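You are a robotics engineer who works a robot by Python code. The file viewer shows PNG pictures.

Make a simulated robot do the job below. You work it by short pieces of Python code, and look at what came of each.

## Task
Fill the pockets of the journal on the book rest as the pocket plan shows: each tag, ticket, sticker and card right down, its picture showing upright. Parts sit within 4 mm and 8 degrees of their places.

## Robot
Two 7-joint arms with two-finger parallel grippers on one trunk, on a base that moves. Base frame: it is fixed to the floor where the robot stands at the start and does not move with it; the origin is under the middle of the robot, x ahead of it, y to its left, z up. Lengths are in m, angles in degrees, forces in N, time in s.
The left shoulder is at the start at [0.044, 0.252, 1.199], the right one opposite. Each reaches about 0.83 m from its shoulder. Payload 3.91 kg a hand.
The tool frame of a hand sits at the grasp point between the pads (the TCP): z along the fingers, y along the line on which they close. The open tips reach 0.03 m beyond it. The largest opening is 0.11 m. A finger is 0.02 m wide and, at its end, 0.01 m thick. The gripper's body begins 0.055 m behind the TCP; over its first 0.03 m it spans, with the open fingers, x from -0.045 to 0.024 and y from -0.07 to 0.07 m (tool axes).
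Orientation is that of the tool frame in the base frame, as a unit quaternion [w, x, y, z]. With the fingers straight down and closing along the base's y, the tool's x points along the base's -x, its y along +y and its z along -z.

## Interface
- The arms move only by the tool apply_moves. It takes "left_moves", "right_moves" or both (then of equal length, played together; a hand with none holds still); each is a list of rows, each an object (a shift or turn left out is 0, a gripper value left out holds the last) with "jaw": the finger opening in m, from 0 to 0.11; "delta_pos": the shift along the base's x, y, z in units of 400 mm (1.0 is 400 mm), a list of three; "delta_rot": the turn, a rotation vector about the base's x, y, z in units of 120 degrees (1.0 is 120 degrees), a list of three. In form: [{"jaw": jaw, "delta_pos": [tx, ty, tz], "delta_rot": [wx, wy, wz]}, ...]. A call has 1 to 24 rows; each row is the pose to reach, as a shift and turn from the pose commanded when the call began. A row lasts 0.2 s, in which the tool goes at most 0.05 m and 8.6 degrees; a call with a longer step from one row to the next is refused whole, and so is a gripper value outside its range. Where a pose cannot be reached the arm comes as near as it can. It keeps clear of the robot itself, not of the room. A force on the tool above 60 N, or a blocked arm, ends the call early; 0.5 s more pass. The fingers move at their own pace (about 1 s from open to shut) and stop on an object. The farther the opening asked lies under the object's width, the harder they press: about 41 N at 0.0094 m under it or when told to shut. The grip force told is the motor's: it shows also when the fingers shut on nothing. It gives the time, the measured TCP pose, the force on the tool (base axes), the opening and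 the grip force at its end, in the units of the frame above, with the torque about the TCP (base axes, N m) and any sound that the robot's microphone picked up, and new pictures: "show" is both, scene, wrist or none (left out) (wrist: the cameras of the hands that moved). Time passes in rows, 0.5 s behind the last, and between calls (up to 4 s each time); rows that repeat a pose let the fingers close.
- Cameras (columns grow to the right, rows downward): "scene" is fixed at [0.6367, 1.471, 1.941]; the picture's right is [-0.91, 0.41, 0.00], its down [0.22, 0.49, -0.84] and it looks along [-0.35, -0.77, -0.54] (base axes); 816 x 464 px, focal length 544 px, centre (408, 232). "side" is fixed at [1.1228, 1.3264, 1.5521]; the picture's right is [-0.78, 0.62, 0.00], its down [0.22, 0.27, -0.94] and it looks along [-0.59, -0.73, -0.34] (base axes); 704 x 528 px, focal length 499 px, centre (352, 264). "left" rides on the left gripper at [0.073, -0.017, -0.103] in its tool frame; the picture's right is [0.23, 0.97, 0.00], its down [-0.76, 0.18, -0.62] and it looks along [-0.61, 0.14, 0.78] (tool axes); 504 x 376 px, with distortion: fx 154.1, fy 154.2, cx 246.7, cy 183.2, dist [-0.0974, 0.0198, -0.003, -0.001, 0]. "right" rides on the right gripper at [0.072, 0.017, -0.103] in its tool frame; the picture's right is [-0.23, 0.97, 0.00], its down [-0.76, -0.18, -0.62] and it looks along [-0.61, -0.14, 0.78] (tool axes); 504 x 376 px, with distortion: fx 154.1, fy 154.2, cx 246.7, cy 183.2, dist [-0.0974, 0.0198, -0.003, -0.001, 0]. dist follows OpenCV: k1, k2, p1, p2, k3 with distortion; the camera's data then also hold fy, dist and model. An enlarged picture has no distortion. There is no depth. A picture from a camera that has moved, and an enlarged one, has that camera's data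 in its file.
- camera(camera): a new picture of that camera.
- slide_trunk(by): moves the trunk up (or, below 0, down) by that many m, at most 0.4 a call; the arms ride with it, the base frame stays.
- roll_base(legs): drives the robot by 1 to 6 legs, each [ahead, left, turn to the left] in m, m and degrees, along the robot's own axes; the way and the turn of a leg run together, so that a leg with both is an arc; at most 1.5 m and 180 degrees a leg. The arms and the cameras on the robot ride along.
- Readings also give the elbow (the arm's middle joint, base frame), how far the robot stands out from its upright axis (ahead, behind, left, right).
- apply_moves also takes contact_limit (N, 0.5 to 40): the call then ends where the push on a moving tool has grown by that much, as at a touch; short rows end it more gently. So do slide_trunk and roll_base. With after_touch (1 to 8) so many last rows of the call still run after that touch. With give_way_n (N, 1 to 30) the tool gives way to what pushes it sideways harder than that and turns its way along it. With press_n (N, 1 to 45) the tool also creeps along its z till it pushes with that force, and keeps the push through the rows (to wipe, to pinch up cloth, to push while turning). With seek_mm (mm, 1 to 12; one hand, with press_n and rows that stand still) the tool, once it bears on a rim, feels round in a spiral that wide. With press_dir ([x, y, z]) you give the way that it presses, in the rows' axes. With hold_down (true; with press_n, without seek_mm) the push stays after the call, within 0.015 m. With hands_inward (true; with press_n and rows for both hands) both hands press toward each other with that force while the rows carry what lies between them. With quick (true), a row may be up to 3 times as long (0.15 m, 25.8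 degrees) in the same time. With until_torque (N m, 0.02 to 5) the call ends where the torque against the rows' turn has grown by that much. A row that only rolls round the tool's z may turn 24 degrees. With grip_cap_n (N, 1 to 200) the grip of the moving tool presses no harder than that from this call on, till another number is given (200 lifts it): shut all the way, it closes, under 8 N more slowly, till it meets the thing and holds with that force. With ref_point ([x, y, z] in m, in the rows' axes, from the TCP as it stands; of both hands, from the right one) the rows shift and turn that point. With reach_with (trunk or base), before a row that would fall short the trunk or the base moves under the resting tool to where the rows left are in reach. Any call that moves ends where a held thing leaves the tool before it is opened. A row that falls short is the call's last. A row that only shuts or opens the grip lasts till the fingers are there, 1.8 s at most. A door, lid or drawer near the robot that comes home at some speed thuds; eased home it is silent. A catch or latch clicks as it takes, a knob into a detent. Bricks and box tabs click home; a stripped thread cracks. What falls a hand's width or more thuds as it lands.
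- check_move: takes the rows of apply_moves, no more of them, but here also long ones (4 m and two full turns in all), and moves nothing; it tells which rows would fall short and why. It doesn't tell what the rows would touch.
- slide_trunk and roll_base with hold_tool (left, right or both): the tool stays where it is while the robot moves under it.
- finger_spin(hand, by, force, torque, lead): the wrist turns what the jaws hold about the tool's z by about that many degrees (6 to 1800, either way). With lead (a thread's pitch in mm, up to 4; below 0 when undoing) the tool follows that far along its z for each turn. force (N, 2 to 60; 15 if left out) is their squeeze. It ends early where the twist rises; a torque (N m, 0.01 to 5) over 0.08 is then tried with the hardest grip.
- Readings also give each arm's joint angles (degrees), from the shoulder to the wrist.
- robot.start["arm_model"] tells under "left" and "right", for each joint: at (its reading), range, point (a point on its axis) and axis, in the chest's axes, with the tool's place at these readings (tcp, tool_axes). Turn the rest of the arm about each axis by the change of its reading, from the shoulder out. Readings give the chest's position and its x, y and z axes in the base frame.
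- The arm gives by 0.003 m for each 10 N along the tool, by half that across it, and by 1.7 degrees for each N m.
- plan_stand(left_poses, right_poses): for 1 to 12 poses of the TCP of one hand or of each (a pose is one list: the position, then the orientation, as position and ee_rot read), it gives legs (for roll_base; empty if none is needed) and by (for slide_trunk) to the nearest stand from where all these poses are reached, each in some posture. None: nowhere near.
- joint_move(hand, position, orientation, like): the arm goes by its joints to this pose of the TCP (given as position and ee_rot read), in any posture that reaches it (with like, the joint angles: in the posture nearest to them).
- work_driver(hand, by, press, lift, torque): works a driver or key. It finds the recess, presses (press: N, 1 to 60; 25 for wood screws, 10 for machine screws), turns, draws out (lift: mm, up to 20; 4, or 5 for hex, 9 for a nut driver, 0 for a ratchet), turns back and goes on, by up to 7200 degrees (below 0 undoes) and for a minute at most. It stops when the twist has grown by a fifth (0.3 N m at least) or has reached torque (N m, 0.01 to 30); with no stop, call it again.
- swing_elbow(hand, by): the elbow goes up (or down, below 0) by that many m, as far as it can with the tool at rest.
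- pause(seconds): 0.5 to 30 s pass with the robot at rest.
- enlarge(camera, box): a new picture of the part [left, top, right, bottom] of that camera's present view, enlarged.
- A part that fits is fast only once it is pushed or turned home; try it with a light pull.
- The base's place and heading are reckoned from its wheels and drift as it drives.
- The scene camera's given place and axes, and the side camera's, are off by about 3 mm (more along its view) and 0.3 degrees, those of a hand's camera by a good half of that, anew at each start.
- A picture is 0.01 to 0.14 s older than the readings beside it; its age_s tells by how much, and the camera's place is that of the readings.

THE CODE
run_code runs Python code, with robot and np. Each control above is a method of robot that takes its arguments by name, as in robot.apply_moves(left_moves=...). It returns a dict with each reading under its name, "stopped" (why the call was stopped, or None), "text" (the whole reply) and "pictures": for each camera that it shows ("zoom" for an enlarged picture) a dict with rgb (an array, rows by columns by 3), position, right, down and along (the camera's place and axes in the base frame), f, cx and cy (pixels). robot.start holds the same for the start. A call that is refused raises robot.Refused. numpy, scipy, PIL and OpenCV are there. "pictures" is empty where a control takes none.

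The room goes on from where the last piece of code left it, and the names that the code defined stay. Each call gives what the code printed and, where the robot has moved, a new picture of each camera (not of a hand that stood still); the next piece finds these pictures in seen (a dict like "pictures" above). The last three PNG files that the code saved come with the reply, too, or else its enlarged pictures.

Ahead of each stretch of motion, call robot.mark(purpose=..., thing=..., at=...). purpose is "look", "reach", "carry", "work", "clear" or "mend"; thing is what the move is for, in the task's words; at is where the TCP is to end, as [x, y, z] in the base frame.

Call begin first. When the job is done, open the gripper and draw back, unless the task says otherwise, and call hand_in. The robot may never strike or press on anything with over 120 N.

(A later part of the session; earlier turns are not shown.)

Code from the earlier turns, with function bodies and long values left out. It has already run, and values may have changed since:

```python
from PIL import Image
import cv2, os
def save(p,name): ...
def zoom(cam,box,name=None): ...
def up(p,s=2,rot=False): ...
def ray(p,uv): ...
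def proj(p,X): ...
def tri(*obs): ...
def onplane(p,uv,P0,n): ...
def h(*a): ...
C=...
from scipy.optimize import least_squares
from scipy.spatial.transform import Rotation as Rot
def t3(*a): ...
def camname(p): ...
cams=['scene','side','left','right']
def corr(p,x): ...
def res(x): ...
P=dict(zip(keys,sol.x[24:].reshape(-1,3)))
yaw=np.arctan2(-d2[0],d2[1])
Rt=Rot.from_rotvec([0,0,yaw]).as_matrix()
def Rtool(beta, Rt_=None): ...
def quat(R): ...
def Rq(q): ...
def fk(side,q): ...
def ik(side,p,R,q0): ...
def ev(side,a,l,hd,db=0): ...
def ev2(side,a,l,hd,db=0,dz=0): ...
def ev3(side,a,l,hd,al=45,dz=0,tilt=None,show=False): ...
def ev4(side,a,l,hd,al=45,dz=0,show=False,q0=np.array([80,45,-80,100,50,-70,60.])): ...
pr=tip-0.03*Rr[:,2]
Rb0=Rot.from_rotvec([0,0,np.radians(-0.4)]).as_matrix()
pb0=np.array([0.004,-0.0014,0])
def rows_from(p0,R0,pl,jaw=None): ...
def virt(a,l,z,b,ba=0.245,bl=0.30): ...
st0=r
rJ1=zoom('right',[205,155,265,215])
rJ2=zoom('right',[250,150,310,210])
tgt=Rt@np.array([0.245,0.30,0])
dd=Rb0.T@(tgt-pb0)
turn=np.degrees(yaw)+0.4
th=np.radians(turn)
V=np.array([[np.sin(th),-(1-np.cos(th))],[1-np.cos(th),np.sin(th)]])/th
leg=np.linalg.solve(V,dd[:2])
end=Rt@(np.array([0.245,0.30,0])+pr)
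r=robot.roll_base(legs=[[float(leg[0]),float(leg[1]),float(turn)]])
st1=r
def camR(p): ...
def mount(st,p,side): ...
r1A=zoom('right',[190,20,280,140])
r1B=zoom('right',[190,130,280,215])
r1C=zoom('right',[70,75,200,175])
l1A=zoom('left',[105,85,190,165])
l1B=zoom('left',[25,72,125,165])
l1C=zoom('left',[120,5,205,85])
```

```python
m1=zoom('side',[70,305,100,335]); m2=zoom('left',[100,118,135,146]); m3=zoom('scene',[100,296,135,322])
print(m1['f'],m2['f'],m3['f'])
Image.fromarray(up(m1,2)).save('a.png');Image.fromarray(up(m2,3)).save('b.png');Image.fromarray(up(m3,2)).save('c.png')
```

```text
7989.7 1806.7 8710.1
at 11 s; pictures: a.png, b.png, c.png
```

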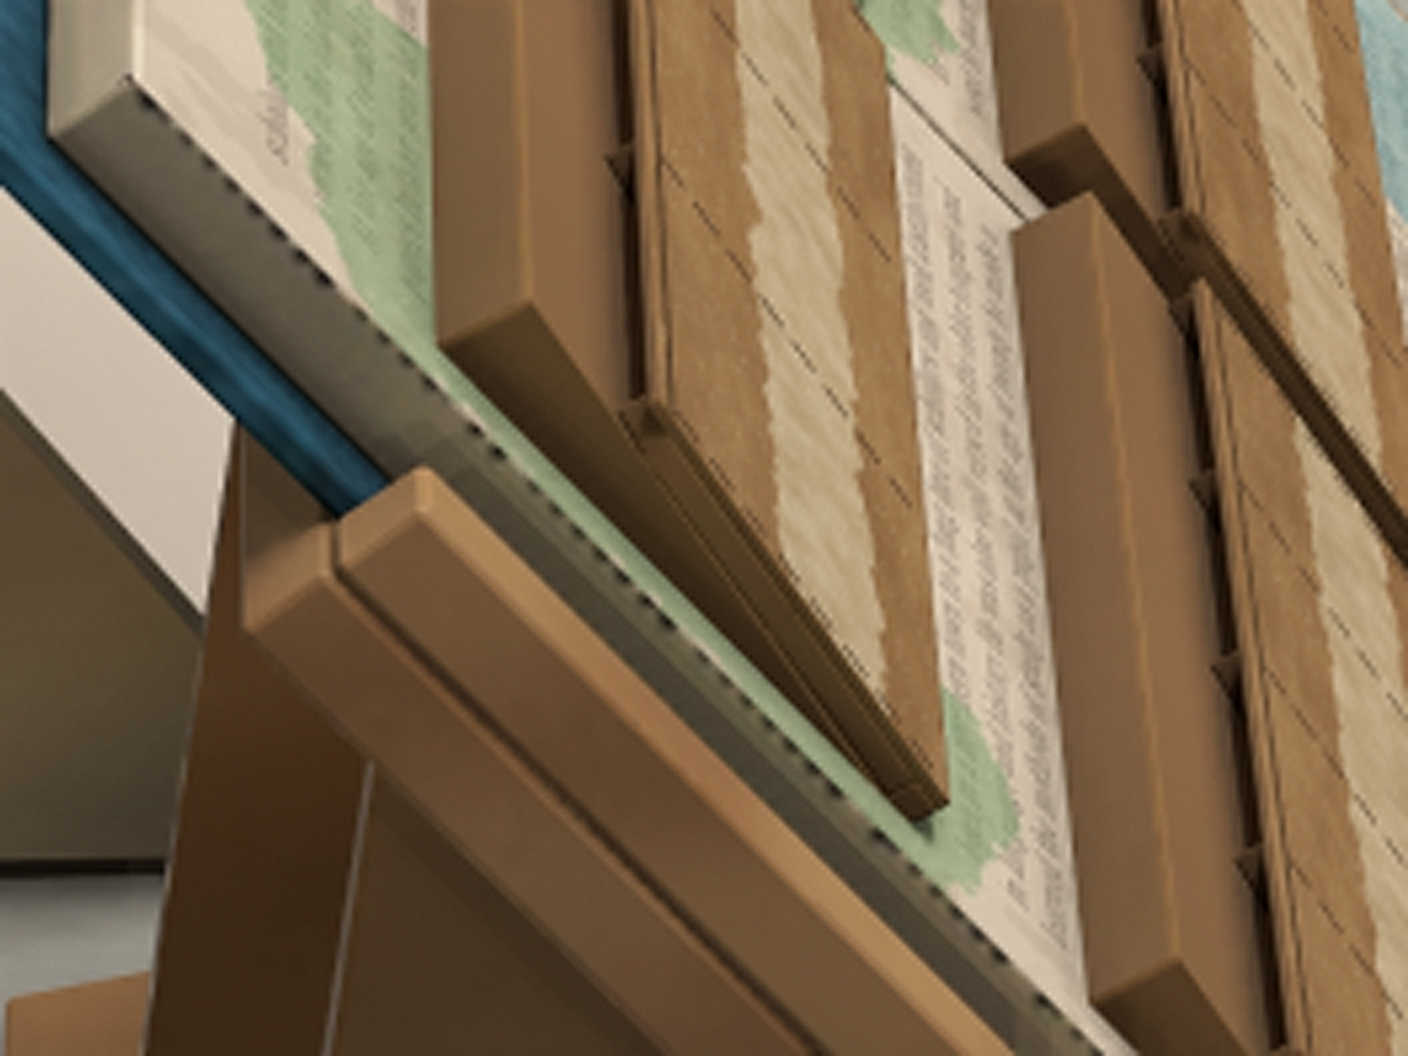

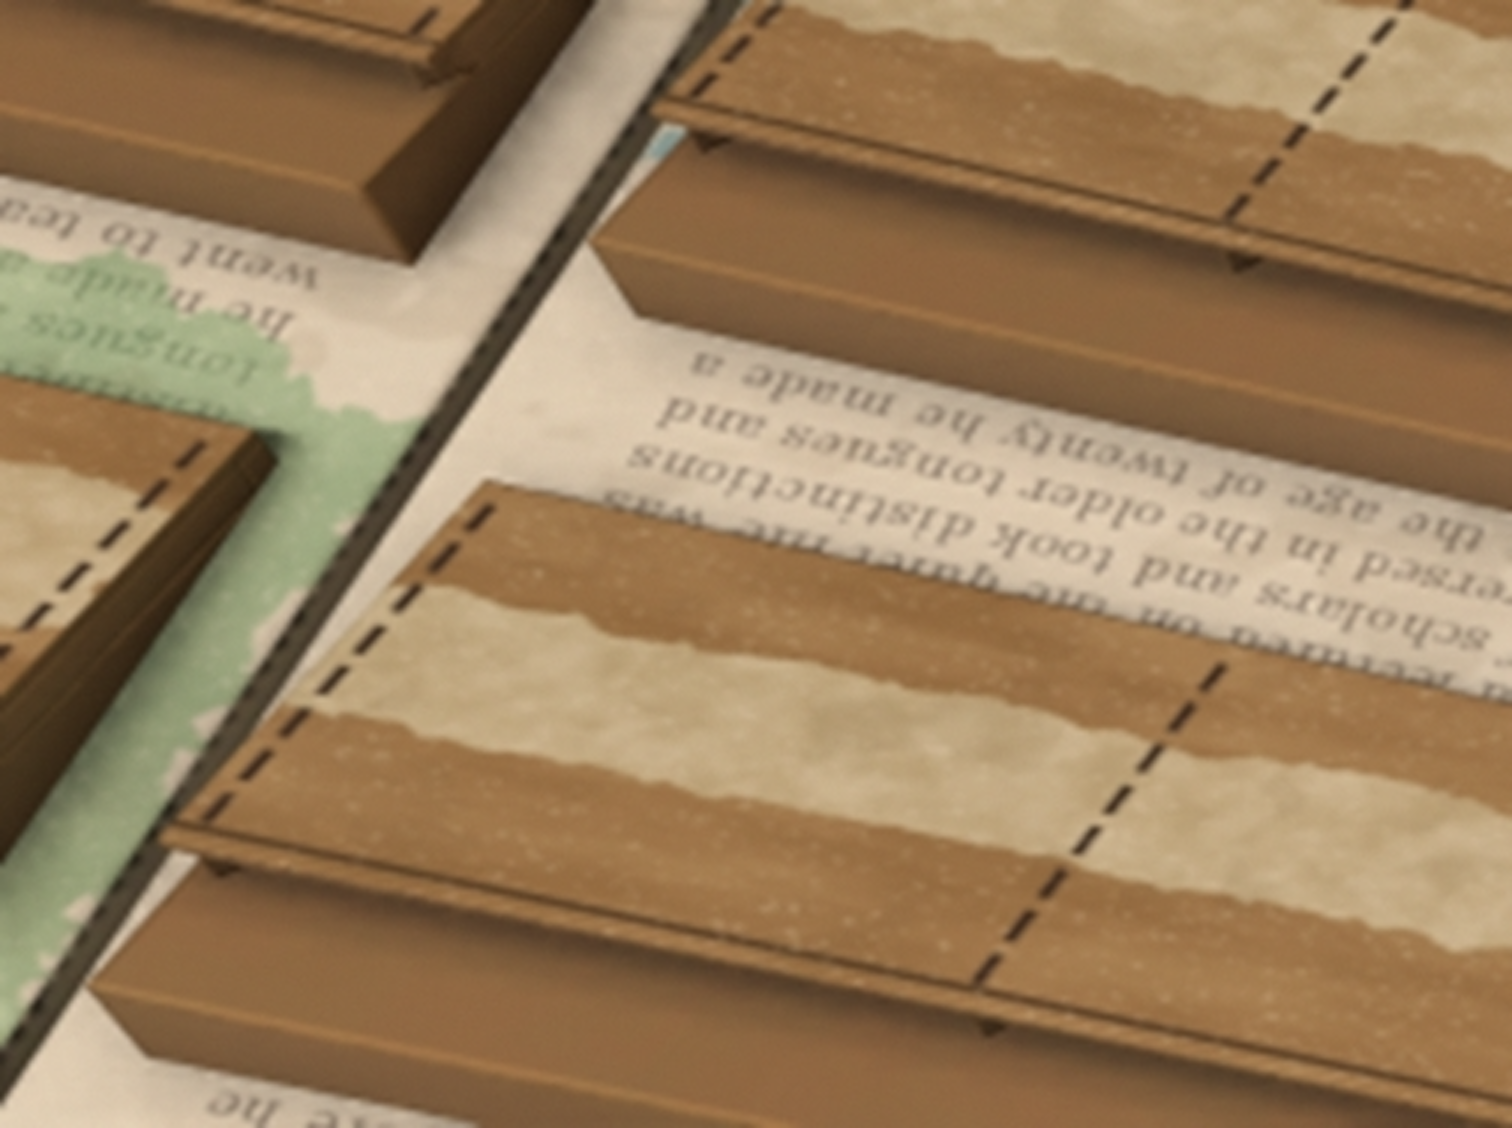

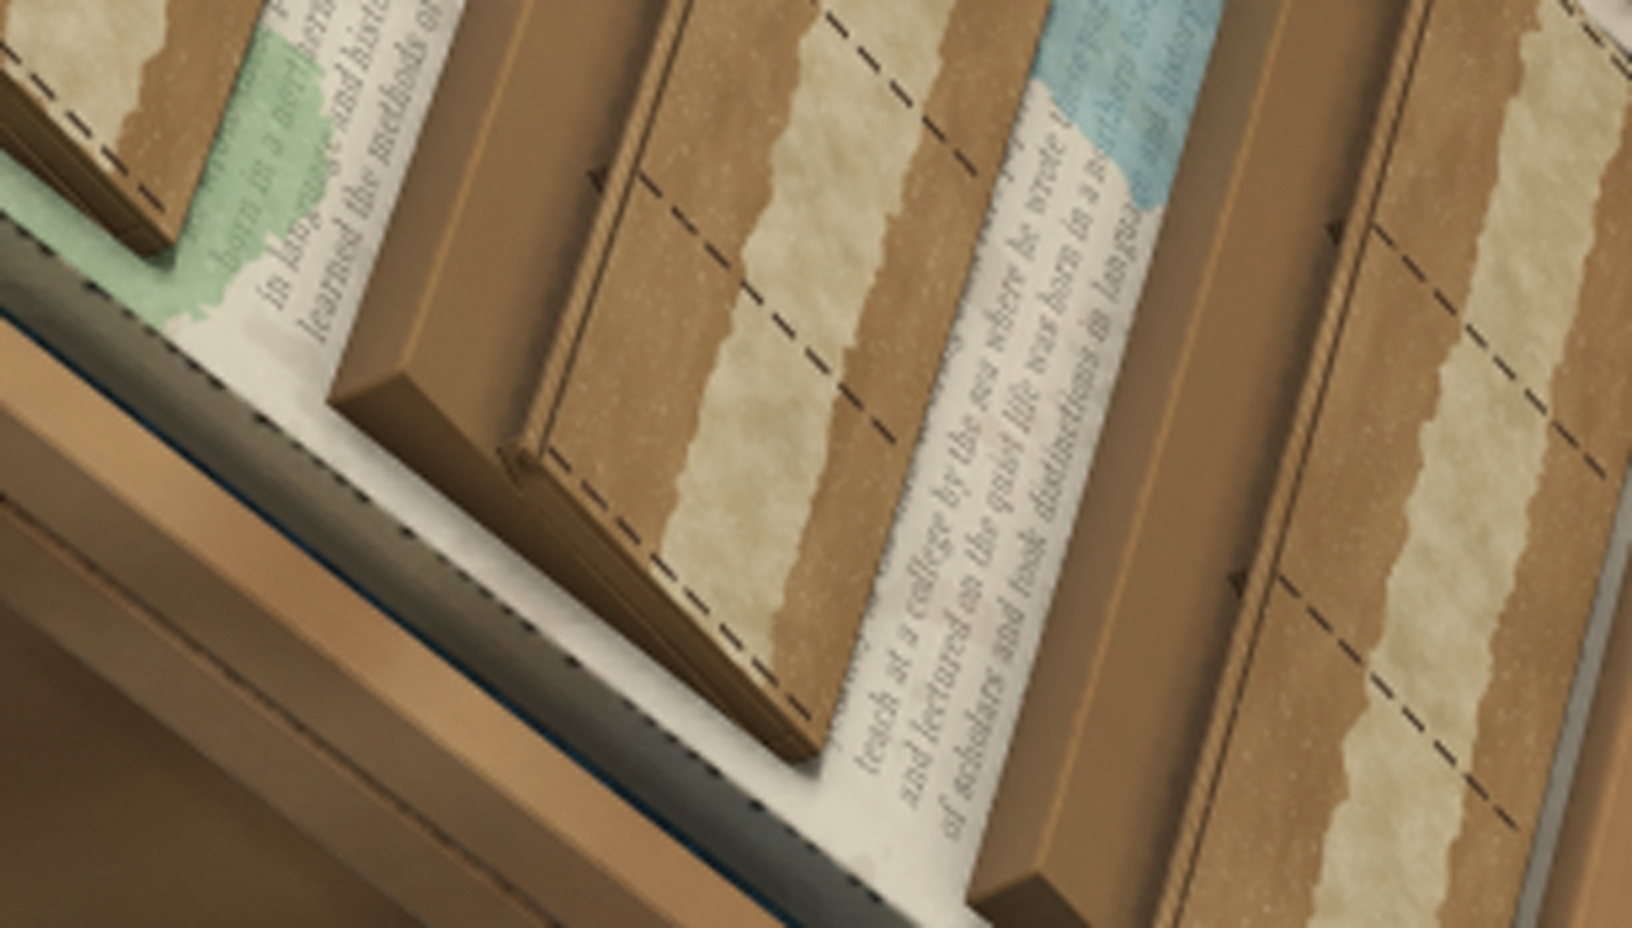

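```python
OBS=[]  # (name, pic, uv, cam, view)
def add(pic,cam,view,sc,**pts):
    for k,uv in pts.items(): OBS.append((k,pic,(uv[0]/sc,uv[1]/sc),cam,view))
for k,o in C.items():
    for p,uv in o:
        c=camname(p); OBS.append((k,p,uv,c,c+'0'))
add(rJ1,'right','rJ',3,r2RR=(426,459),r2RL=(1146,343),r1RR=(494,763),r1RL=(1183,649),r0RR=(556,1041),r0RL=(1217,931),r2LR=(1219,331),r1LR=(1253,636),r0LR=(1286,918),
    t2R2=(657,361),t2R1=(894,324),t1R3=(660,681),t1R2=(830,652),t1R1=(1000,624),t0R2=(769,955),t0R1=(987,919))
add(rJ2,'right','rJ',3,r2LR=(369,427),r2LL=(1067,315),r1LR=(404,730),r1LL=(1073,618),r0LR=(436,1009),r0LL=(1078,901),r2RL=(297,438),r1RL=(333,742),r0RL=(367,1021),
    t2L2=(601,331),t2L1=(831,294),t1L3=(571,649),t1L2=(738,620),t1L1=(904,594),t0L2=(650,923),t0L1=(862,887))
add(r1B,'right','r1',3,r2LR=(301,524),r2LL=(1044,371),r1LR=(409,835),r1LL=(1111,708),t2L2=(520,412),t2L1=(766,359),t1L3=(560,749),t1L2=(734,718),t1L1=(910,686),t0L2=(703,1031),t0L1=(923,992))
add(r1A,'right','r1',3,rkFL=(918,159),rkFLb=(894,44),s2t=(930,279),s1t=(963,598),s0t=(983,795),rkBL=(987,832),catTL=(929,648),catTR=(599,740))
add(r1C,'right','r1',3,leafTR=(344,1069),leafTL=(527,1028))
add(l1A,'left','l1',3,r2LR=(449,322),r2LL=(1159,490),r1LR=(293,549),r1LL=(1060,716),r0LR=(114,820),r2RL=(373,303),r1RL=(212,531),r0RL=(22,797),t2L2=(719,333),t2L1=(946,388),t1L3=(522,545),t1L2=(706,586),t1L1=(891,629),t0L2=(431,817),t0L1=(697,873),pgTC=(5,968),
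    f2LLbot=(1220,360),f1LLbot=(1130,568),f0LLbot=(1026,808))
add(l1B,'left','l1',3,r2RR=(640,269),r2RL=(1318,428),r1RR=(442,466),r1RL=(1182,624),r0RR=(213,692),r0RL=(1021,852),r2LR=(1385,448),r1LR=(1251,644),r0LR=(1096,871),pgTR=(105,823),pgTC=(1003,994))
add(l1C,'left','l1',3,scrL=(1124,496),rkFL=(1173,251),rkBL=(1164,1020),s2t=(1172,343),s1t=(1169,672),s0t=(1165,955),catTL=(1041,250),catTR=(799,165))
add(m1,'side','side0',2,r0LL=(529,300),pgTL=(130,78),f0LLbot=(948,800),r1LR=(1090,191),r1RL=(1083,124),r1LL=(1177,959),f0LLtop=(668,408),t0L1=(661,163))
add(m3,'scene','scene0',2,r1LL=(404,372),r2LL=(1039,872),f1LLbot=(824,745),f1LLtop=(541,456),t1L1=(637,173),t2L1=(1277,573),t2L2=(1372,222))
add(m2,'left','l1',3,r0LR=(89,985),r1LR=(590,240),r1RL=(361,192),t0L2=(975,984),t1L3=(1227,219))
JP0=dict(a=0.9293,l=0.047,z=1.0178,yaw=-10.7,tilt=62,pitch=0.074,li=0.0075,lo=0.169,ramp=70,ss=0.0135,sn=0.003,sb=0.052,nb=0.003,p3=0.052,p4=0.039,pu=0.033,pn=0.007,pw=0.174)
def jframe(J):
    R=Rot.from_rotvec([0,0,np.radians(J['yaw'])]).as_matrix(); O=Rt@np.array([J['a'],J['l'],J['z']])
    t=np.radians(J['tilt']); g=np.radians(J['ramp'])
    return dict(O=O,L=R[:,1],pd=R@np.array([-np.cos(t),0,-np.sin(t)]),pn=R@np.array([-np.sin(t),0,np.cos(t)]),rd=R@np.array([-np.cos(g),0,-np.sin(g)]),rn=R@np.array([-np.sin(g),0,np.cos(g)]),R=R)
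def jpoint(J,F,k):
    if k[:2]=='pg': return F['O']-J['pu']*F['pd']-J['pn']*F['pn']+F['L']*J['pw']*{'L':1,'C':0,'R':-1}[k[3]]
    row=int(k[1]); O=F['O']+row*J['pitch']*F['pd']
    if k[0]=='t':
        c=(J['li']+J['lo'])/2*(1 if k[2]=='L' else -1); n=4 if row==1 else 3; pp=J['p4'] if row==1 else J['p3']
        return O+F['L']*(c+(n/2-int(k[3]))*pp)+J['ss']*F['rd']+J['sn']*F['rn']
    O=O+F['L']*{'LL':J['lo'],'LR':J['li'],'RL':-J['li'],'RR':-J['lo']}[k[2:4]]
    if k[0]=='r': return O
    return O+(J['ss']*F['rd']+J['sn']*F['rn'] if k[4:]=='top' else J['sb']*F['rd']+J['nb']*F['rn'])
RP0=dict(a=0.676,l=0.0475,z=0.819,yaw=-10.7,hl=0.199,hw=0.0685,sp=0.055,h=0.017,sd=0.013)
RK={'rkBL':(1,1,0),'rkBLb':(1,1,1),'rkFL':(-1,1,0),'rkFLb':(-1,1,1),'rkBR':(1,-1,0),'rkFR':(-1,-1,0)}
def rpoint(K,k):
    R=Rot.from_rotvec([0,0,np.radians(K['yaw'])]).as_matrix(); O=Rt@np.array([K['a'],K['l'],K['z']])
    if k in RK: s=RK[k]; return O+R@np.array([s[0]*K['hw'],s[1]*K['hl'],-s[2]*K['h']])
    return O+R@np.array([(1-int(k[1]))*K['sp'],K['hl']*(-1 if k[2]=='R' else 1),-K['sd'] if k[2]=='b' else 0])
def kind(k):
    if k in RK or (k[0]=='s' and k[1] in '012'): return 'R'
    if k[:2]=='pg' or (k[0] in 'rtf' and k[1] in '012'): return 'J'
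    return 'F'
PRE={'scene0','side0','left0','right0','rJ'}
def corrc(p,x):  # correction in the camera's own axes
    Rc=camR(p); R=Rc@Rot.from_rotvec(x[3:6]).as_matrix(); q=dict(p); q['position']=p['position']+Rc@x[:3]
    q['right'],q['down'],q['along']=R.T; return q
def drift(p,d):
    R=Rot.from_rotvec([0,0,d[2]]).as_matrix(); c=np.array([0.29,0.25,0]); q=dict(p); q['position']=c+R@(p['position']-c)+np.array([d[0],d[1],0])
    for a in('right','down','along'): q[a]=R@p[a]
    return q
def bundle(vs=0.0006,vr=0.06,verbose=True):
    global J,K,CM,DR,VN,FP,F
    fk_=sorted({o[0] for o in OBS if kind(o[0])=='F'}); views=sorted({o[4] for o in OBS if o[3] in('left','right')})
    jk=list(JP0); rk=list(RP0)
    x0=np.r_[[JP0[k] for k in jk],[RP0[k] for k in rk],np.zeros(24+3+6*len(views)),np.ravel([P[k] for k in fk_])]
    def unpack(x):
        i=0; J=dict(zip(jk,x[:len(jk)])); i+=len(jk); K=dict(zip(rk,x[i:i+len(rk)])); i+=len(rk)
        CM=dict(zip(cams,x[i:i+24].reshape(4,6))); i+=24; DR=x[i:i+3]; i+=3
        VN=dict(zip(views,x[i:i+6*len(views)].reshape(-1,6))); i+=6*len(views)
        return J,K,CM,DR,VN,dict(zip(fk_,x[i:].reshape(-1,3)))
    def res(x,det=False):
        J,K,CM,DR,VN,FP=unpack(x); F=jframe(J); r=[]; cache={}; pc={}
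        for k,p,uv,c,v in OBS:
            if id(p) not in cache:
                q=corrc(p,CM[c]+(VN[v] if v in VN else 0))
                cache[id(p)]=drift(q,DR) if (v in PRE or c in('scene','side')) else q
            if k not in pc: pc[k]=jpoint(J,F,k) if kind(k)=='J' else rpoint(K,k) if kind(k)=='R' else FP[k]
            q=cache[id(p)]; X=pc[k]; sig=np.hypot(0.7,0.0002*q['f']/np.linalg.norm(X-q['position']))
            r.append((proj(q,X)[0]-uv)/sig)
        if det: return np.array(r)
        r=list(np.ravel(r))
        for c in cams:
            s=1 if c in('scene','side') else 0.55
            r+=list(CM[c][:3]/(0.003*s))+list(CM[c][3:]/np.radians(0.3*s))
        r+=list(DR/np.array([0.01,0.01,0.015]))
        for v in VN: r+=list(VN[v][:3]/vs)+list(VN[v][3:]/np.radians(vr))
        return np.array(r)
    s=least_squares(res,x0,x_scale='jac',loss='soft_l1',f_scale=2,max_nfev=25)
    J,K,CM,DR,VN,FP=unpack(s.x); F=jframe(J)
    if verbose:
        rr=res(s.x,True); print('rms',np.sqrt(np.mean(rr**2)),[(OBS[i][0],OBS[i][4],np.round(rr[i],1)) for i in np.argsort(-np.abs(rr).max(1))[:6]])
        sd=np.sqrt(np.diag(np.linalg.pinv(s.jac.T@s.jac)))
        print({k:(round(J[k],4),round(sd[i],4)) for i,k in enumerate(jk)}); print({k:(round(K[k],4),round(sd[len(jk)+i],4)) for i,k in enumerate(rk)})
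        for c in cams: print(c,CM[c][:3]*1000,np.degrees(CM[c][3:]))
        print('drift',DR[:2]*1000,np.degrees(DR[2]))
        for v in VN: print(v,VN[v][:3]*1000,np.degrees(VN[v][3:]))
        for k in FP: print(k,Rt.T@FP[k])
np.set_printoptions(legacy='1.25')
bundle()
```

```text
rms 0.7972359508562967 [('t0L1', 'side0', array([-0.8, -3.9])), ('f2LLtop', 'side0', array([3.3, 2.9])), ('f0LLtop', 'side0', array([3.2, 1. ])), ('r1LL', 'l1', array([-1.3,  2.8])), ('f0LLtop', 'side0', array([1.9, 2.6])), ('f1LLtop', 'side0', array([1.3, 2.5]))]
{'a': (0.9357, 0.0014), 'l': (0.0534, 0.0017), 'z': (1.0158, 0.0014), 'yaw': (-10.1712, 0.1003), 'tilt': (61.962, 0.0821), 'pitch': (0.074, 0.0001), 'li': (0.0082, 0.0001), 'lo': (0.1679, 0.0003), 'ramp': (71.7618, 0.0), 'ss': (0.0135, 0.0001), 'sn': (0.004, 0.0001), 'sb': (0.0519, 0.0002), 'nb': (0.0053, 0.0002), 'p3': (0.0522, 0.0002), 'p4': (0.0392, 0.0001), 'pu': (0.0336, 0.0002), 'pn': (0.0075, 0.0002), 'pw': (0.1739, 0.0004)}
{'a': (0.682, 0.0015), 'l': (0.0516, 0.0016), 'z': (0.8177, 0.0015), 'yaw': (-10.1431, 0.1017), 'hl': (0.1999, 0.0004), 'hw': (0.0688, 0.0001), 'sp': (0.0549, 0.0001), 'h': (0.017, 0.0002), 'sd': (0.0126, 0.0002)}
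scene [-0.4032 -3.8103  1.8542] [-0.0499  0.1419  0.0535]
side [ 1.7511  1.0976 -0.1621] [ 0.0869 -0.1359 -0.0175]
left [-1.2996  4.0446  2.0457] [ 0.1517 -0.0276 -0.0642]
right [ 0.3879 -1.9744 -2.0339] [ 0.0838 -0.0751  0.0808]
drift [2.2917 0.5854] 0.4610806031206499
l1 [-0.4181 -0.156  -0.1069] [ 0.1029 -0.0341  0.0024]
left0 [0.237  0.5828 0.3895] [-0.0697  0.0295 -0.0112]
r1 [ 0.5433  0.3488 -0.0108] [-0.0474  0.0433  0.0055]
rJ [-0.2299 -0.4082 -0.2219] [ 0.0388 -0.0254 -0.0009]
right0 [-0.2341 -0.1451 -0.0392] [ 0.014  -0.0296  0.0057]
baseBL [1.0098 0.245  0.8017]
baseFL [0.8256 0.243  0.8009]
catBL [0.6246 0.2416 0.8188]
catTL [0.6238 0.2418 0.8715]
catTR [0.6241 0.1972 0.8716]
leafTL [ 0.7367 -0.0937  0.871 ]
leafTR [ 0.737  -0.1386  0.8711]
scrL [0.6521 0.2415 0.8184]
scrR [ 0.6558 -0.1395  0.8177]
screw [0.9906 0.2245 0.8062]
at 11 s; pictures: none, as the robot has not moved
```

```python
JP0['ramp']=70
_jf=jframe
def jframe(J):
    J=dict(J); J['ramp']=J['tilt']+8; return _jf(J)
J['sn']=0.0036;J['nb']=0.0037;F=jframe(J)
fa=zoom('right',[165,155,215,200]); fb=zoom('right',[290,130,340,175])
FZ=[(fa,fb,st1['right_width'])]
MP=np.array([0.072,0.0165,-0.103]); MR=np.array([[-0.2257,-0.7625,-0.6064],[0.9742,-0.1773,-0.1395],[-0.001,-0.6222,0.7828]])
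u_,_,v_=np.linalg.svd(MR); MR=u_@v_
def tcp_cam(p):
    R=camR(p)@MR.T; u_,_,v_=np.linalg.svd(R); R=u_@v_; return p['position']-R@MP,R
LOG=[]
cmd=list(tcp_cam(fa))
def rvd(R1,R0): return np.degrees(Rot.from_matrix(R1@R0.T).as_rotvec())
def go(pl,quiet=False,**kw):
    global cmd,last
    rows=rows_from(cmd[0],cmd[1],pl)
    r=robot.apply_moves(right_moves=rows,show='wrist',**kw); last=r
    pic=r['pictures']['right']; pc,Rc=tcp_cam(pic)
    if r['stopped'] is None: cmd=[np.array(pl[-1][0]),np.array(pl[-1][1])]
    else: print('STOPPED',r['text']); cmd=[pc,Rc]
    LOG.append((r,[c.copy() for c in cmd]))
    Rk=rackR()
    if not quiet: print('t',r['clock'],'cam-cmd',np.round(Rk.T@(pc-cmd[0])*1000,1),np.round(Rk.T@rvd(Rc,cmd[1]),2),'read-cmd',np.round(Rk.T@(np.array(r['right_position'])-cmd[0])*1000,1),'F',np.round(Rk.T@np.array(r['right_contact_force']),1),'w',r['right_width'],'g',r['right_gripper_force'],[ (k,r[k]) for k in r if 'sound' in k or 'heard' in k])
    return r
def rackR(): return Rot.from_rotvec([0,0,np.radians(K['yaw'])]).as_matrix()
def smooth(n): t=np.arange(1,n+1)/n; return t*t*(3-2*t)
def line(p0,R0,p1,R1,n,j0=None,j1=None):
    rv=Rot.from_matrix(R1@R0.T).as_rotvec(); out=[]
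    for s in smooth(n): out.append((p0+s*(p1-p0),Rot.from_rotvec(s*rv).as_matrix()@R0,j1))
    return out
AL=45.
def grasp_pose(top,uB,b=0.0055):
    # top: middle of the part's top edge
    Rk=rackR(); R=Rtool(AL,Rk); B=top+np.array([0,0,uB])+b*Rk[:,0]
    return B+0.01*R[:,0]-0.03*R[:,2],R
top=(FP['catTL']+FP['catTR'])/2
gp,gR=grasp_pose(top,-0.008); print(gp,cmd[0])
robot.mark(purpose='reach',thing='cat card',at=[float(v) for v in gp])
r=go(line(cmd[0],cmd[1],gp+np.array([0,0,0.024]),gR,6,j1=0.054))
print(r['text'])
fa=zoom('right',[190,140,250,195]); fb=zoom('right',[245,130,305,185]); FZ.append((fa,fb,r['right_width']))
r2A=zoom('right',[185,85,305,185])
Image.fromarray(np.hstack([up(FZ[0][0],2),up(FZ[0][1],2)])).save('a.png');Image.fromarray(np.hstack([up(fa,2),up(fb,2)])).save('b.png');Image.fromarray(up(r2A,3)).save('c.png')
```

```text
[0.6314 0.1039 0.8777] [0.6278 0.104  0.9754]
t 12.4 cam-cmd [ 1.2 -1.1  3. ] [ 0.1  -0.19  0.04] read-cmd [0.9 1.3 1.6] F [ 0.5  0.2 -1.1] w 0.0536 g 0.0 []
clock: 12.4
left_position: [0.8175, 0.2878, 1.2909]
left_ee_rot: [-0.001, 0.085, 0.996, 0.0]
left_contact_force: [0.5, -0.2, -0.3]
left_wrist_torque: [-0.04, -0.02, -0.02]
left_width: 0.1097
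left_gripper_force: 0.0
left_joint angles: [120.4, 18.7, -77.2, 68.1, -79.5, 113.6, -126.4]
left_elbow: [0.6686, 0.5257, 1.3532]
right_position: [0.6325, 0.105, 0.9033]
right_ee_rot: [0.383, 0.08, 0.92, -0.033]
right_contact_force: [0.5, 0.1, -1.1]
right_wrist_torque: [-0.02, -0.01, -0.01]
right_width: 0.0536
right_gripper_force: 0.0
right_joint angles: [65.3, 30.3, -98.2, 128.1, 4.2, -97.2, 97.8]
right_elbow: [0.4797, -0.1781, 1.0607]
right joints allow a turn about the tool's z of: [140.0, -320.0]
trunk travel left (down, up): [-0.495, 0.019]
robot x, y, heading: [0.2919, 0.2535, -9.7]
stands out: [0.566, 0.28, 0.407, 0.458]
chest position: [0.2906, 0.2534, 1.2466]
chest axes: [[0.965, -0.1653, -0.2035], [0.1688, 0.9856, 0.0], [0.2006, -0.0344, 0.9791]]
at 12 s; pictures: scene, right, side, c.png
```

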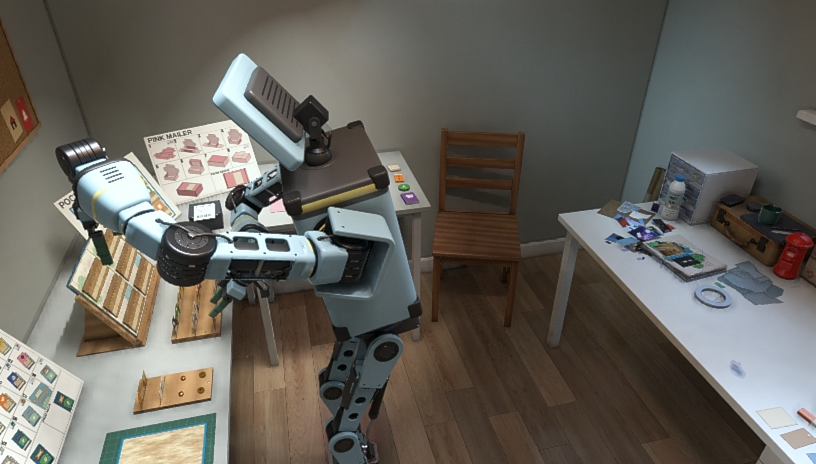

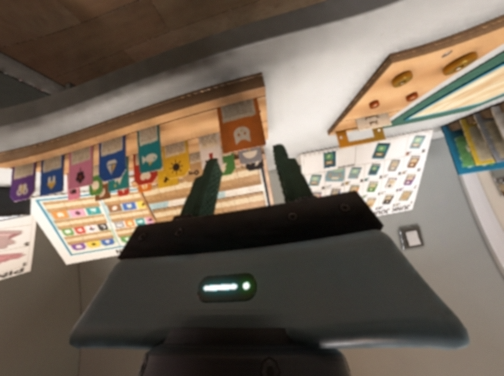

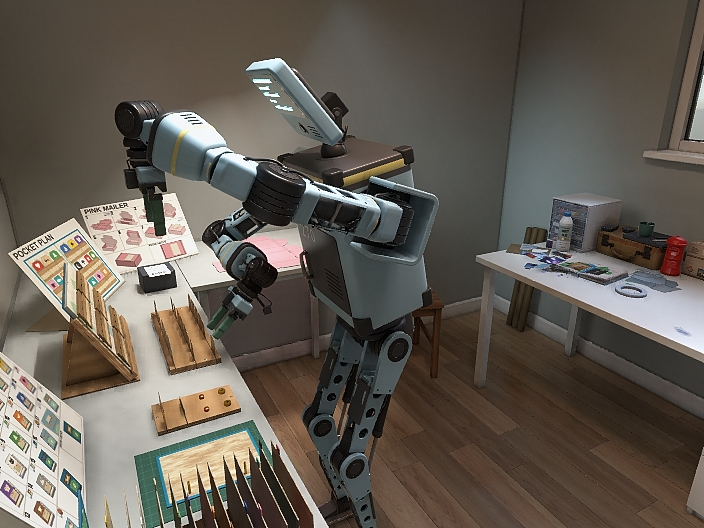

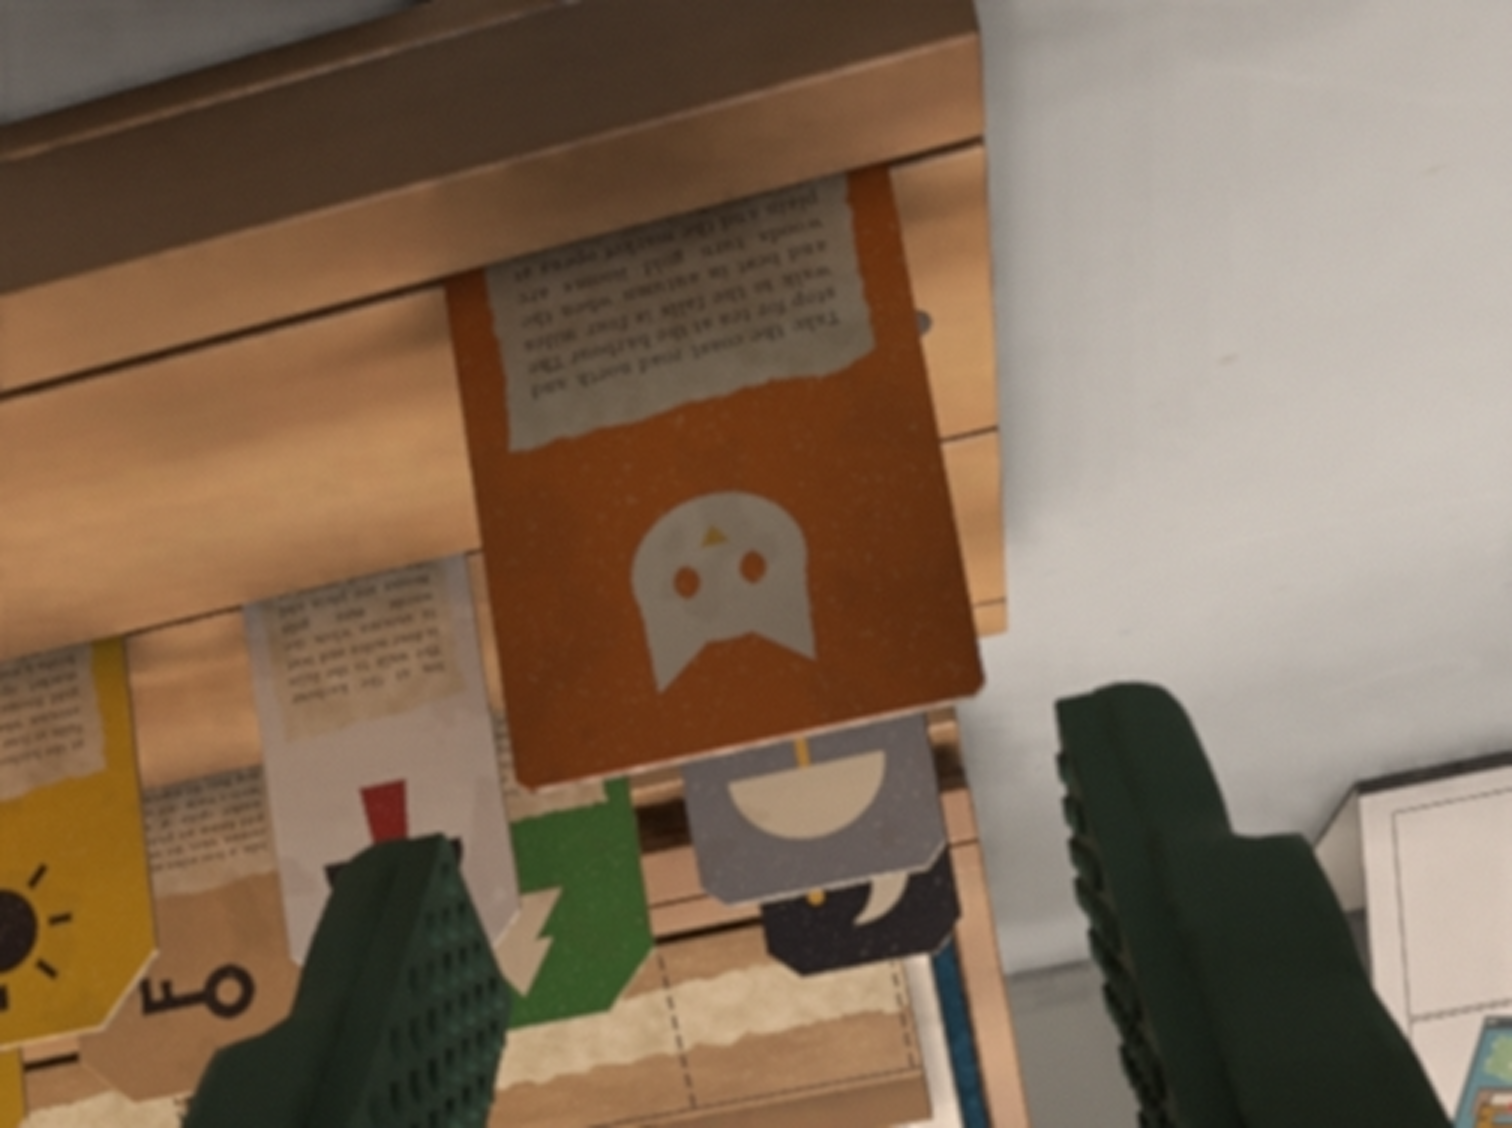

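```python
def toolpic(p):
    pc,Rc=tcp_cam(p); return pc,Rc
def draw_f(p,w,s=2):
    im=np.ascontiguousarray(up(p,s)); pc,Rc=tcp_cam(p)
    for sg in(1,-1):
        for x in(0.01,-0.01):
            for y in(w/2,w/2+0.01):
                uv=proj(p,pc+Rc@np.array([x,sg*y,0.03]))[0]*s; cv2.circle(im,tuple(int(round(v)) for v in uv),3,(255,0,0) if x>0 else (0,255,255),-1)
    return im
def gam(im,g=0.6): return (255*(im/255.)**g).astype(np.uint8)
Image.fromarray(gam(np.hstack([draw_f(FZ[0][0],FZ[0][2]),draw_f(FZ[0][1],FZ[0][2])]))).save('a.png')
Image.fromarray(gam(np.hstack([draw_f(FZ[1][0],FZ[1][2]),draw_f(FZ[1][1],FZ[1][2])]))).save('b.png')
print(robot.camera(camera='left')['pictures']['left']['position'],l1A['position'])
```

```text
[0.7431 0.2843 1.3933] [0.7434 0.2845 1.3932]
at 12 s; pictures: none, as the robot has not moved
```

```python
Image.fromarray(gam(np.vstack([draw_f(FZ[0][0],FZ[0][2]),draw_f(FZ[0][1],FZ[0][2])]))).save('a.png')
Image.fromarray(gam(np.vstack([draw_f(FZ[1][0],FZ[1][2]),draw_f(FZ[1][1],FZ[1][2])]))).save('b.png')
```

```text
at 12 s; pictures: a.png, b.png
```

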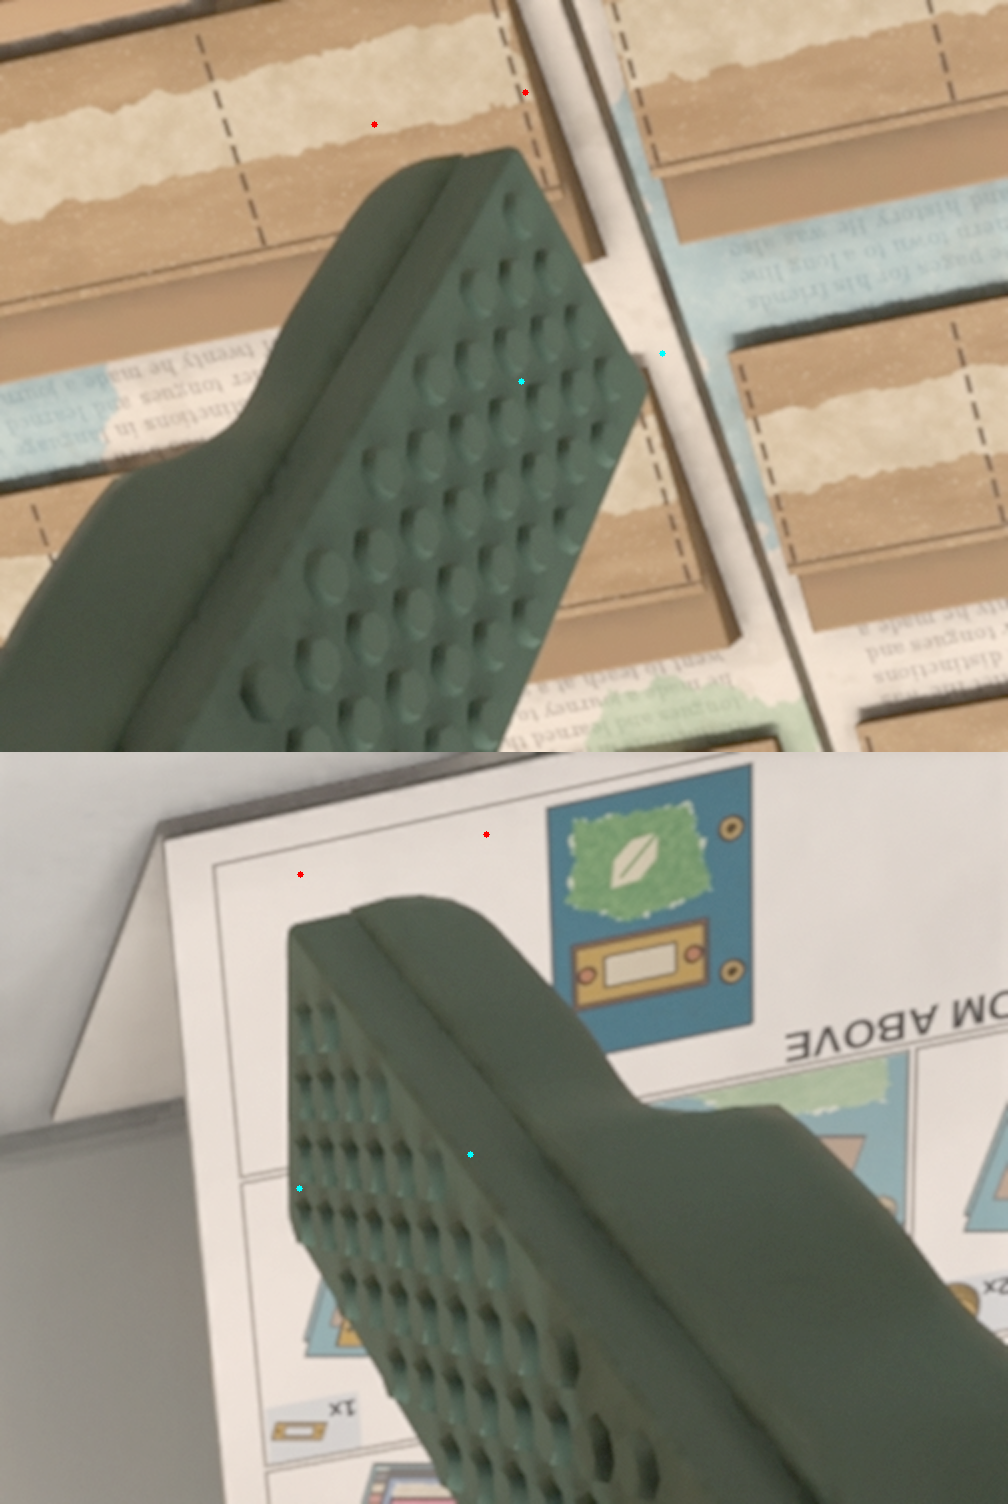

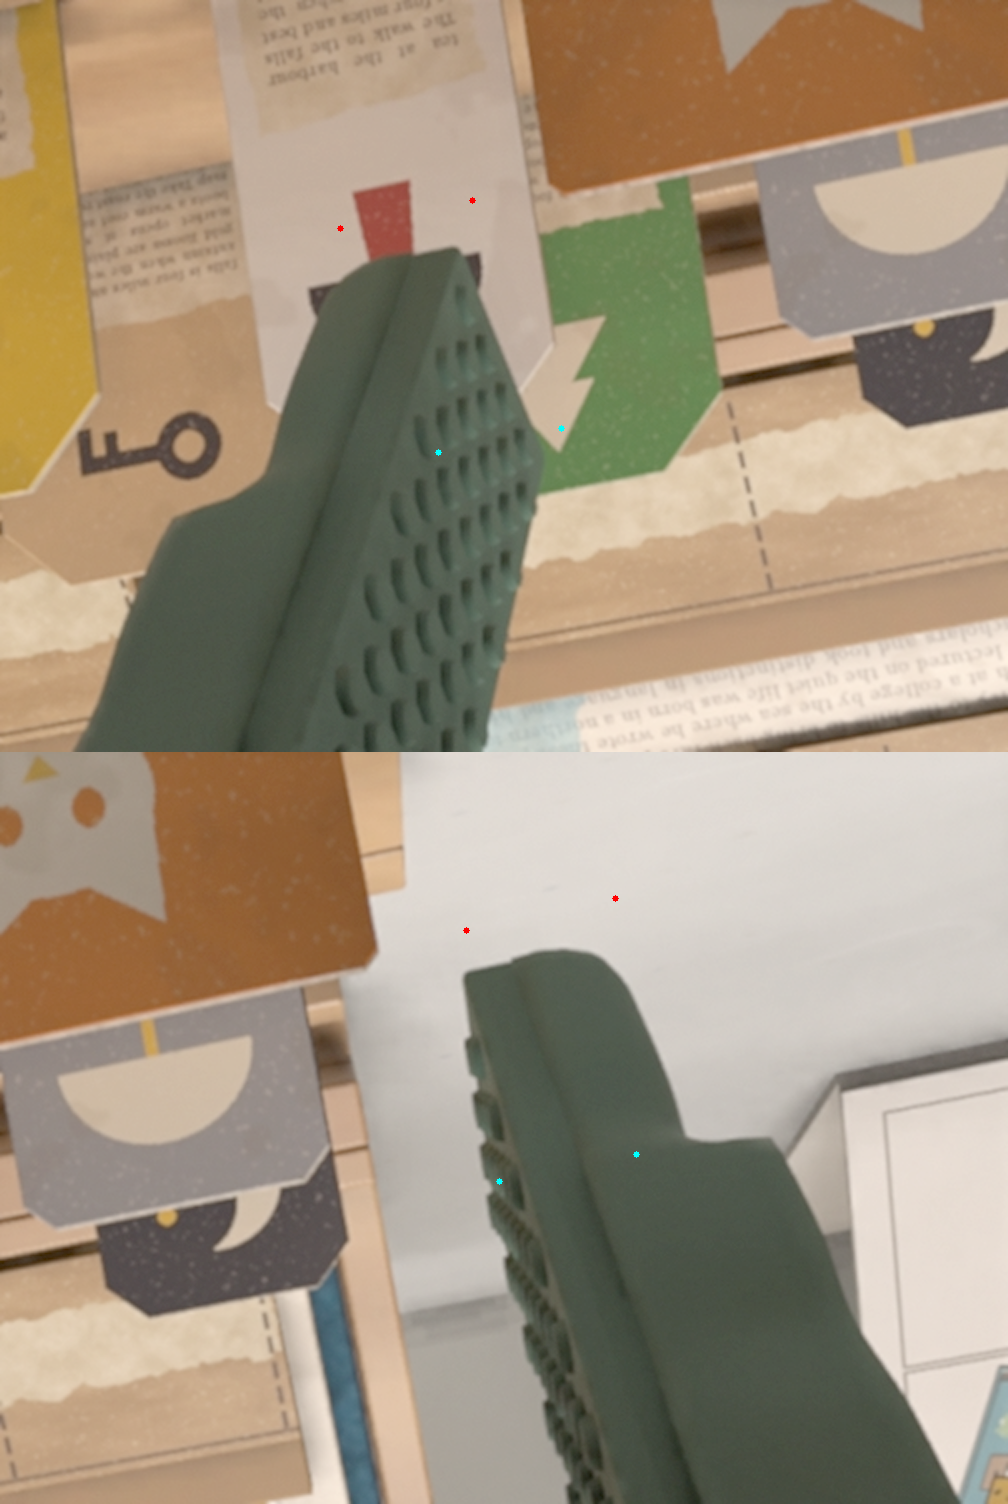

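```python
add(r2A,'right','r2',3,rkFL=(976,32),s2t=(984,141),s1t=(998,429),s0t=(1003,602),rkBL=(1007,632),catTL=(986,693),catTR=(522,792),t2L1=(693,1108),r2LL=(931,1119))
# finger corners: (picture, width, side, x sign, uv)
FO=[(FZ[0][0],FZ[0][2],-1,1,h(519,146)),(FZ[0][0],FZ[0][2],-1,-1,h(649,392)),(FZ[0][1],FZ[0][2],1,1,h(288,174)),(FZ[0][1],FZ[0][2],1,-1,h(289,466)),
    (FZ[1][0],FZ[1][2],-1,1,h(459,245)),(FZ[1][0],FZ[1][2],-1,-1,h(546,462)),(FZ[1][1],FZ[1][2],1,1,h(462,220))]
def toolcam(p,x):
    q={k:v for k,v in p.items()}; q['position']=MP.copy(); q['right'],q['down'],q['along']=MR.T; return corrc(q,x)
def fres(x,g):
    r=[]
    for p,w,sg,sx,uv in FO:
        r+=list((proj(toolcam(p,x),np.array([sx*g[0],sg*(w/2+g[1]),g[2]]))[0]-uv)/1.5)
    return r+[(g[0]-0.0098)/0.0005,(g[1]-0.0005)/0.0004,(g[2]-0.0298)/0.0006]
s=least_squares(lambda x:np.r_[fres(x[:6],x[6:]),x[:3]/0.00165,x[3:6]/np.radians(0.165)],np.r_[np.zeros(6),0.01,0.0005,0.03],x_scale=0.001)
print(s.x[:3]*1000,np.degrees(s.x[3:6]),s.x[6:]*1000,np.round(s.fun,1)); print(np.sqrt(np.diag(np.linalg.inv(s.jac.T@s.jac)))*1000)
print([np.round(mount(a,b,'right')[0]*1000,1) for a,b in[(robot.start,robot.start['pictures']['right']),(st0,rJ1),(st1,r1A),(last,r2A)]])
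```

```text
[ 0.6442 -2.0385 -1.6052] [ 0.0909 -0.0283  0.2147] [ 9.6085  0.6278 29.7985] [-0.7 -0.1 -0.  -0.4  0.  -0.3  0.1  0.9  0.5  0.2  0.2 -0.9  0.   0.3 -0.4  0.3 -0.   0.4 -1.2 -1.   0.6 -0.2  1.3]
[0.4415 0.5423 0.7563 2.7428 2.5812 1.4353 0.0925 0.2076 0.5686]
[array([  71.2,   14.2, -103.9]), array([  71.9,   16.5, -103. ]), array([  73.1,   15.9, -103.7]), array([  70.7,   14.5, -103.7])]
at 12 s; pictures: none, as the robot has not moved
```

```python
import inspect
def bundle(vs=0.0008,vr=0.08,verbose=True):
    global J,K,CM,DR,VN,FP,F,FG,TCp,TCR
    fk_=sorted({o[0] for o in OBS if kind(o[0])=='F'}); views=sorted({o[4] for o in OBS if o[3] in('left','right')})
    jk=[k for k in JP0 if k!='ramp']; rk=list(RP0)
    x0=np.r_[[J[k] for k in jk],[K[k] for k in rk],np.ravel([CM[c] for c in cams]),DR,np.ravel([VN.get(v,np.zeros(6)) for v in views]),np.ravel([FP.get(k,P.get(k)) for k in fk_]),0.0096,0.0006,0.0298]
    def unpack(x):
        i=0; J=dict(zip(jk,x[:len(jk)])); i+=len(jk); K=dict(zip(rk,x[i:i+len(rk)])); i+=len(rk)
        CM=dict(zip(cams,x[i:i+24].reshape(4,6))); i+=24; DR=x[i:i+3]; i+=3
        VN=dict(zip(views,x[i:i+6*len(views)].reshape(-1,6))); i+=6*len(views)
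        return J,K,CM,DR,VN,dict(zip(fk_,x[i:-3].reshape(-1,3))),x[-3:]
    def res(x,det=False):
        J,K,CM,DR,VN,FP,FG=unpack(x); F=jframe(J); r=[]; cache={}; pc={}
        for k,p,uv,c,v in OBS:
            if id(p) not in cache:
                q=corrc(p,CM[c]+(VN[v] if v in VN else 0))
                cache[id(p)]=drift(q,DR) if (v in PRE or c in('scene','side')) else q
            if k not in pc: pc[k]=jpoint(J,F,k) if kind(k)=='J' else rpoint(K,k) if kind(k)=='R' else FP[k]
            q=cache[id(p)]; X=pc[k]; sig=np.hypot(0.7,0.0002*q['f']/np.linalg.norm(X-q['position']))
            r.append((proj(q,X)[0]-uv)/sig)
        if det: return np.array(r)
        r=list(np.ravel(r))
        for c in cams:
            s=1 if c in('scene','side') else 0.55
            r+=list(CM[c][:3]/(0.003*s))+list(CM[c][3:]/np.radians(0.3*s))
        r+=list(DR/np.array([0.01,0.01,0.015]))+fres(CM['right'],FG)
        for v in VN: r+=list(VN[v][:3]/vs)+list(VN[v][3:]/np.radians(vr))
        return np.array(r)
    s=least_squares(res,x0,x_scale='jac',loss='soft_l1',f_scale=2,max_nfev=20)
    J,K,CM,DR,VN,FP,FG=unpack(s.x); F=jframe(J)
    TCp=MP+MR@CM['right'][:3]; TCR=MR@Rot.from_rotvec(CM['right'][3:]).as_matrix()
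    if verbose:
        rr=res(s.x,True); print('rms',np.sqrt(np.mean(rr**2)),[(OBS[i][0],OBS[i][4],np.round(rr[i],1)) for i in np.argsort(-np.abs(rr).max(1))[:6]])
        print({k:round(J[k],4) for k in jk}); print({k:round(K[k],4) for k in rk})
        for c in cams: print(c,CM[c][:3]*1000,np.degrees(CM[c][3:]))
        print('drift',DR[:2]*1000,np.degrees(DR[2]),'finger',FG*1000)
        for v in VN: print(v,VN[v][:3]*1000,np.degrees(VN[v][3:]))
        for k in FP: print(k,rackR().T@(FP[k]-rackO()))
def rackO(): return Rt@np.array([K['a'],K['l'],K['z']])
def tcp_true(q):
    R=camR(q)@TCR.T; u_,_,v_=np.linalg.svd(R); R=u_@v_; return q['position']-R@TCp,R
bundle()
pt,Rtt=tcp_true(corrc(r2A,CM['right']+VN['r2']))
top=(FP['catTL']+FP['catTR'])/2; gp,gR=grasp_pose(top,-0.008)
print('true-cmd',rackR().T@(pt-cmd[0])*1000,'to go',rackR().T@(gp-pt)*1000,rackR().T@rvd(gR,Rtt))
pt1,_=tcp_true(corrc(r1A,CM['right']+VN['r1'])); print('view1 true - first cmd',rackR().T@(pt1-tcp_cam(r1A)[0])*1000)
```

```text
rms 0.7880269906413216 [('t0L1', 'side0', array([-0.8, -3.9])), ('f2LLtop', 'side0', array([3.3, 2.9])), ('f0LLtop', 'side0', array([3.2, 1. ])), ('r1LL', 'l1', array([-1.3,  2.7])), ('f0LLtop', 'side0', array([1.8, 2.6])), ('f1LLtop', 'side0', array([1.3, 2.6]))]
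{'a': 0.9356, 'l': 0.0531, 'z': 1.0161, 'yaw': -10.2031, 'tilt': 61.9643, 'pitch': 0.074, 'li': 0.0082, 'lo': 0.1679, 'ss': 0.0136, 'sn': 0.0036, 'sb': 0.052, 'nb': 0.0037, 'p3': 0.0522, 'p4': 0.0392, 'pu': 0.0336, 'pn': 0.0076, 'pw': 0.1738}
{'a': 0.682, 'l': 0.0516, 'z': 0.8181, 'yaw': -10.1808, 'hl': 0.1998, 'hw': 0.0688, 'sp': 0.0549, 'h': 0.017, 'sd': 0.0126}
scene [-0.9813 -3.9153  1.8282] [-0.0535  0.157   0.0595]
side [ 1.296   0.9178 -0.1961] [ 0.0865 -0.1189 -0.0163]
left [-1.2505  4.1801  1.9808] [ 0.1404 -0.0372 -0.0416]
right [ 0.793  -2.0358 -2.0394] [ 0.0576 -0.0689  0.1359]
drift [2.3685 0.288 ] 0.4459922443526442 finger [ 9.6457  0.7338 29.7171]
l1 [-0.7008  0.0154 -0.0221] [ 0.1207 -0.047   0.0057]
left0 [0.3771 0.6391 0.4367] [-0.0724  0.0374 -0.0154]
r1 [0.128  0.6101 0.1749] [-0.0483  0.0163 -0.0203]
r2 [ 0.5347 -0.3594 -0.4852] [-0.0093  0.0482 -0.0168]
rJ [-0.2963 -0.421  -0.2286] [ 0.0383 -0.035  -0.039 ]
right0 [-0.2375 -0.1823 -0.0485] [ 0.0188 -0.0278  0.0058]
baseBL [ 0.3295  0.1902 -0.016 ]
baseFL [ 0.1454  0.1899 -0.0169]
catBL [-0.0555  0.1904  0.001 ]
catTL [-0.0563  0.1906  0.0537]
catTR [-0.0564  0.146   0.0538]
leafTL [ 0.0534 -0.1458  0.0532]
leafTR [ 0.0532 -0.1907  0.0533]
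scrL [-0.028   0.1901  0.0006]
scrR [-0.0279 -0.1908 -0.0001]
screw [ 0.3102  0.1698 -0.0116]
true-cmd [ 0.8045 -0.3339  2.8073] to go [ -0.6543   0.2407 -26.4545] [-0.0837  0.2035 -0.1282]
view1 true - first cmd [0.2707 0.0064 0.7084]
at 12 s; pictures: none, as the robot has not moved
```

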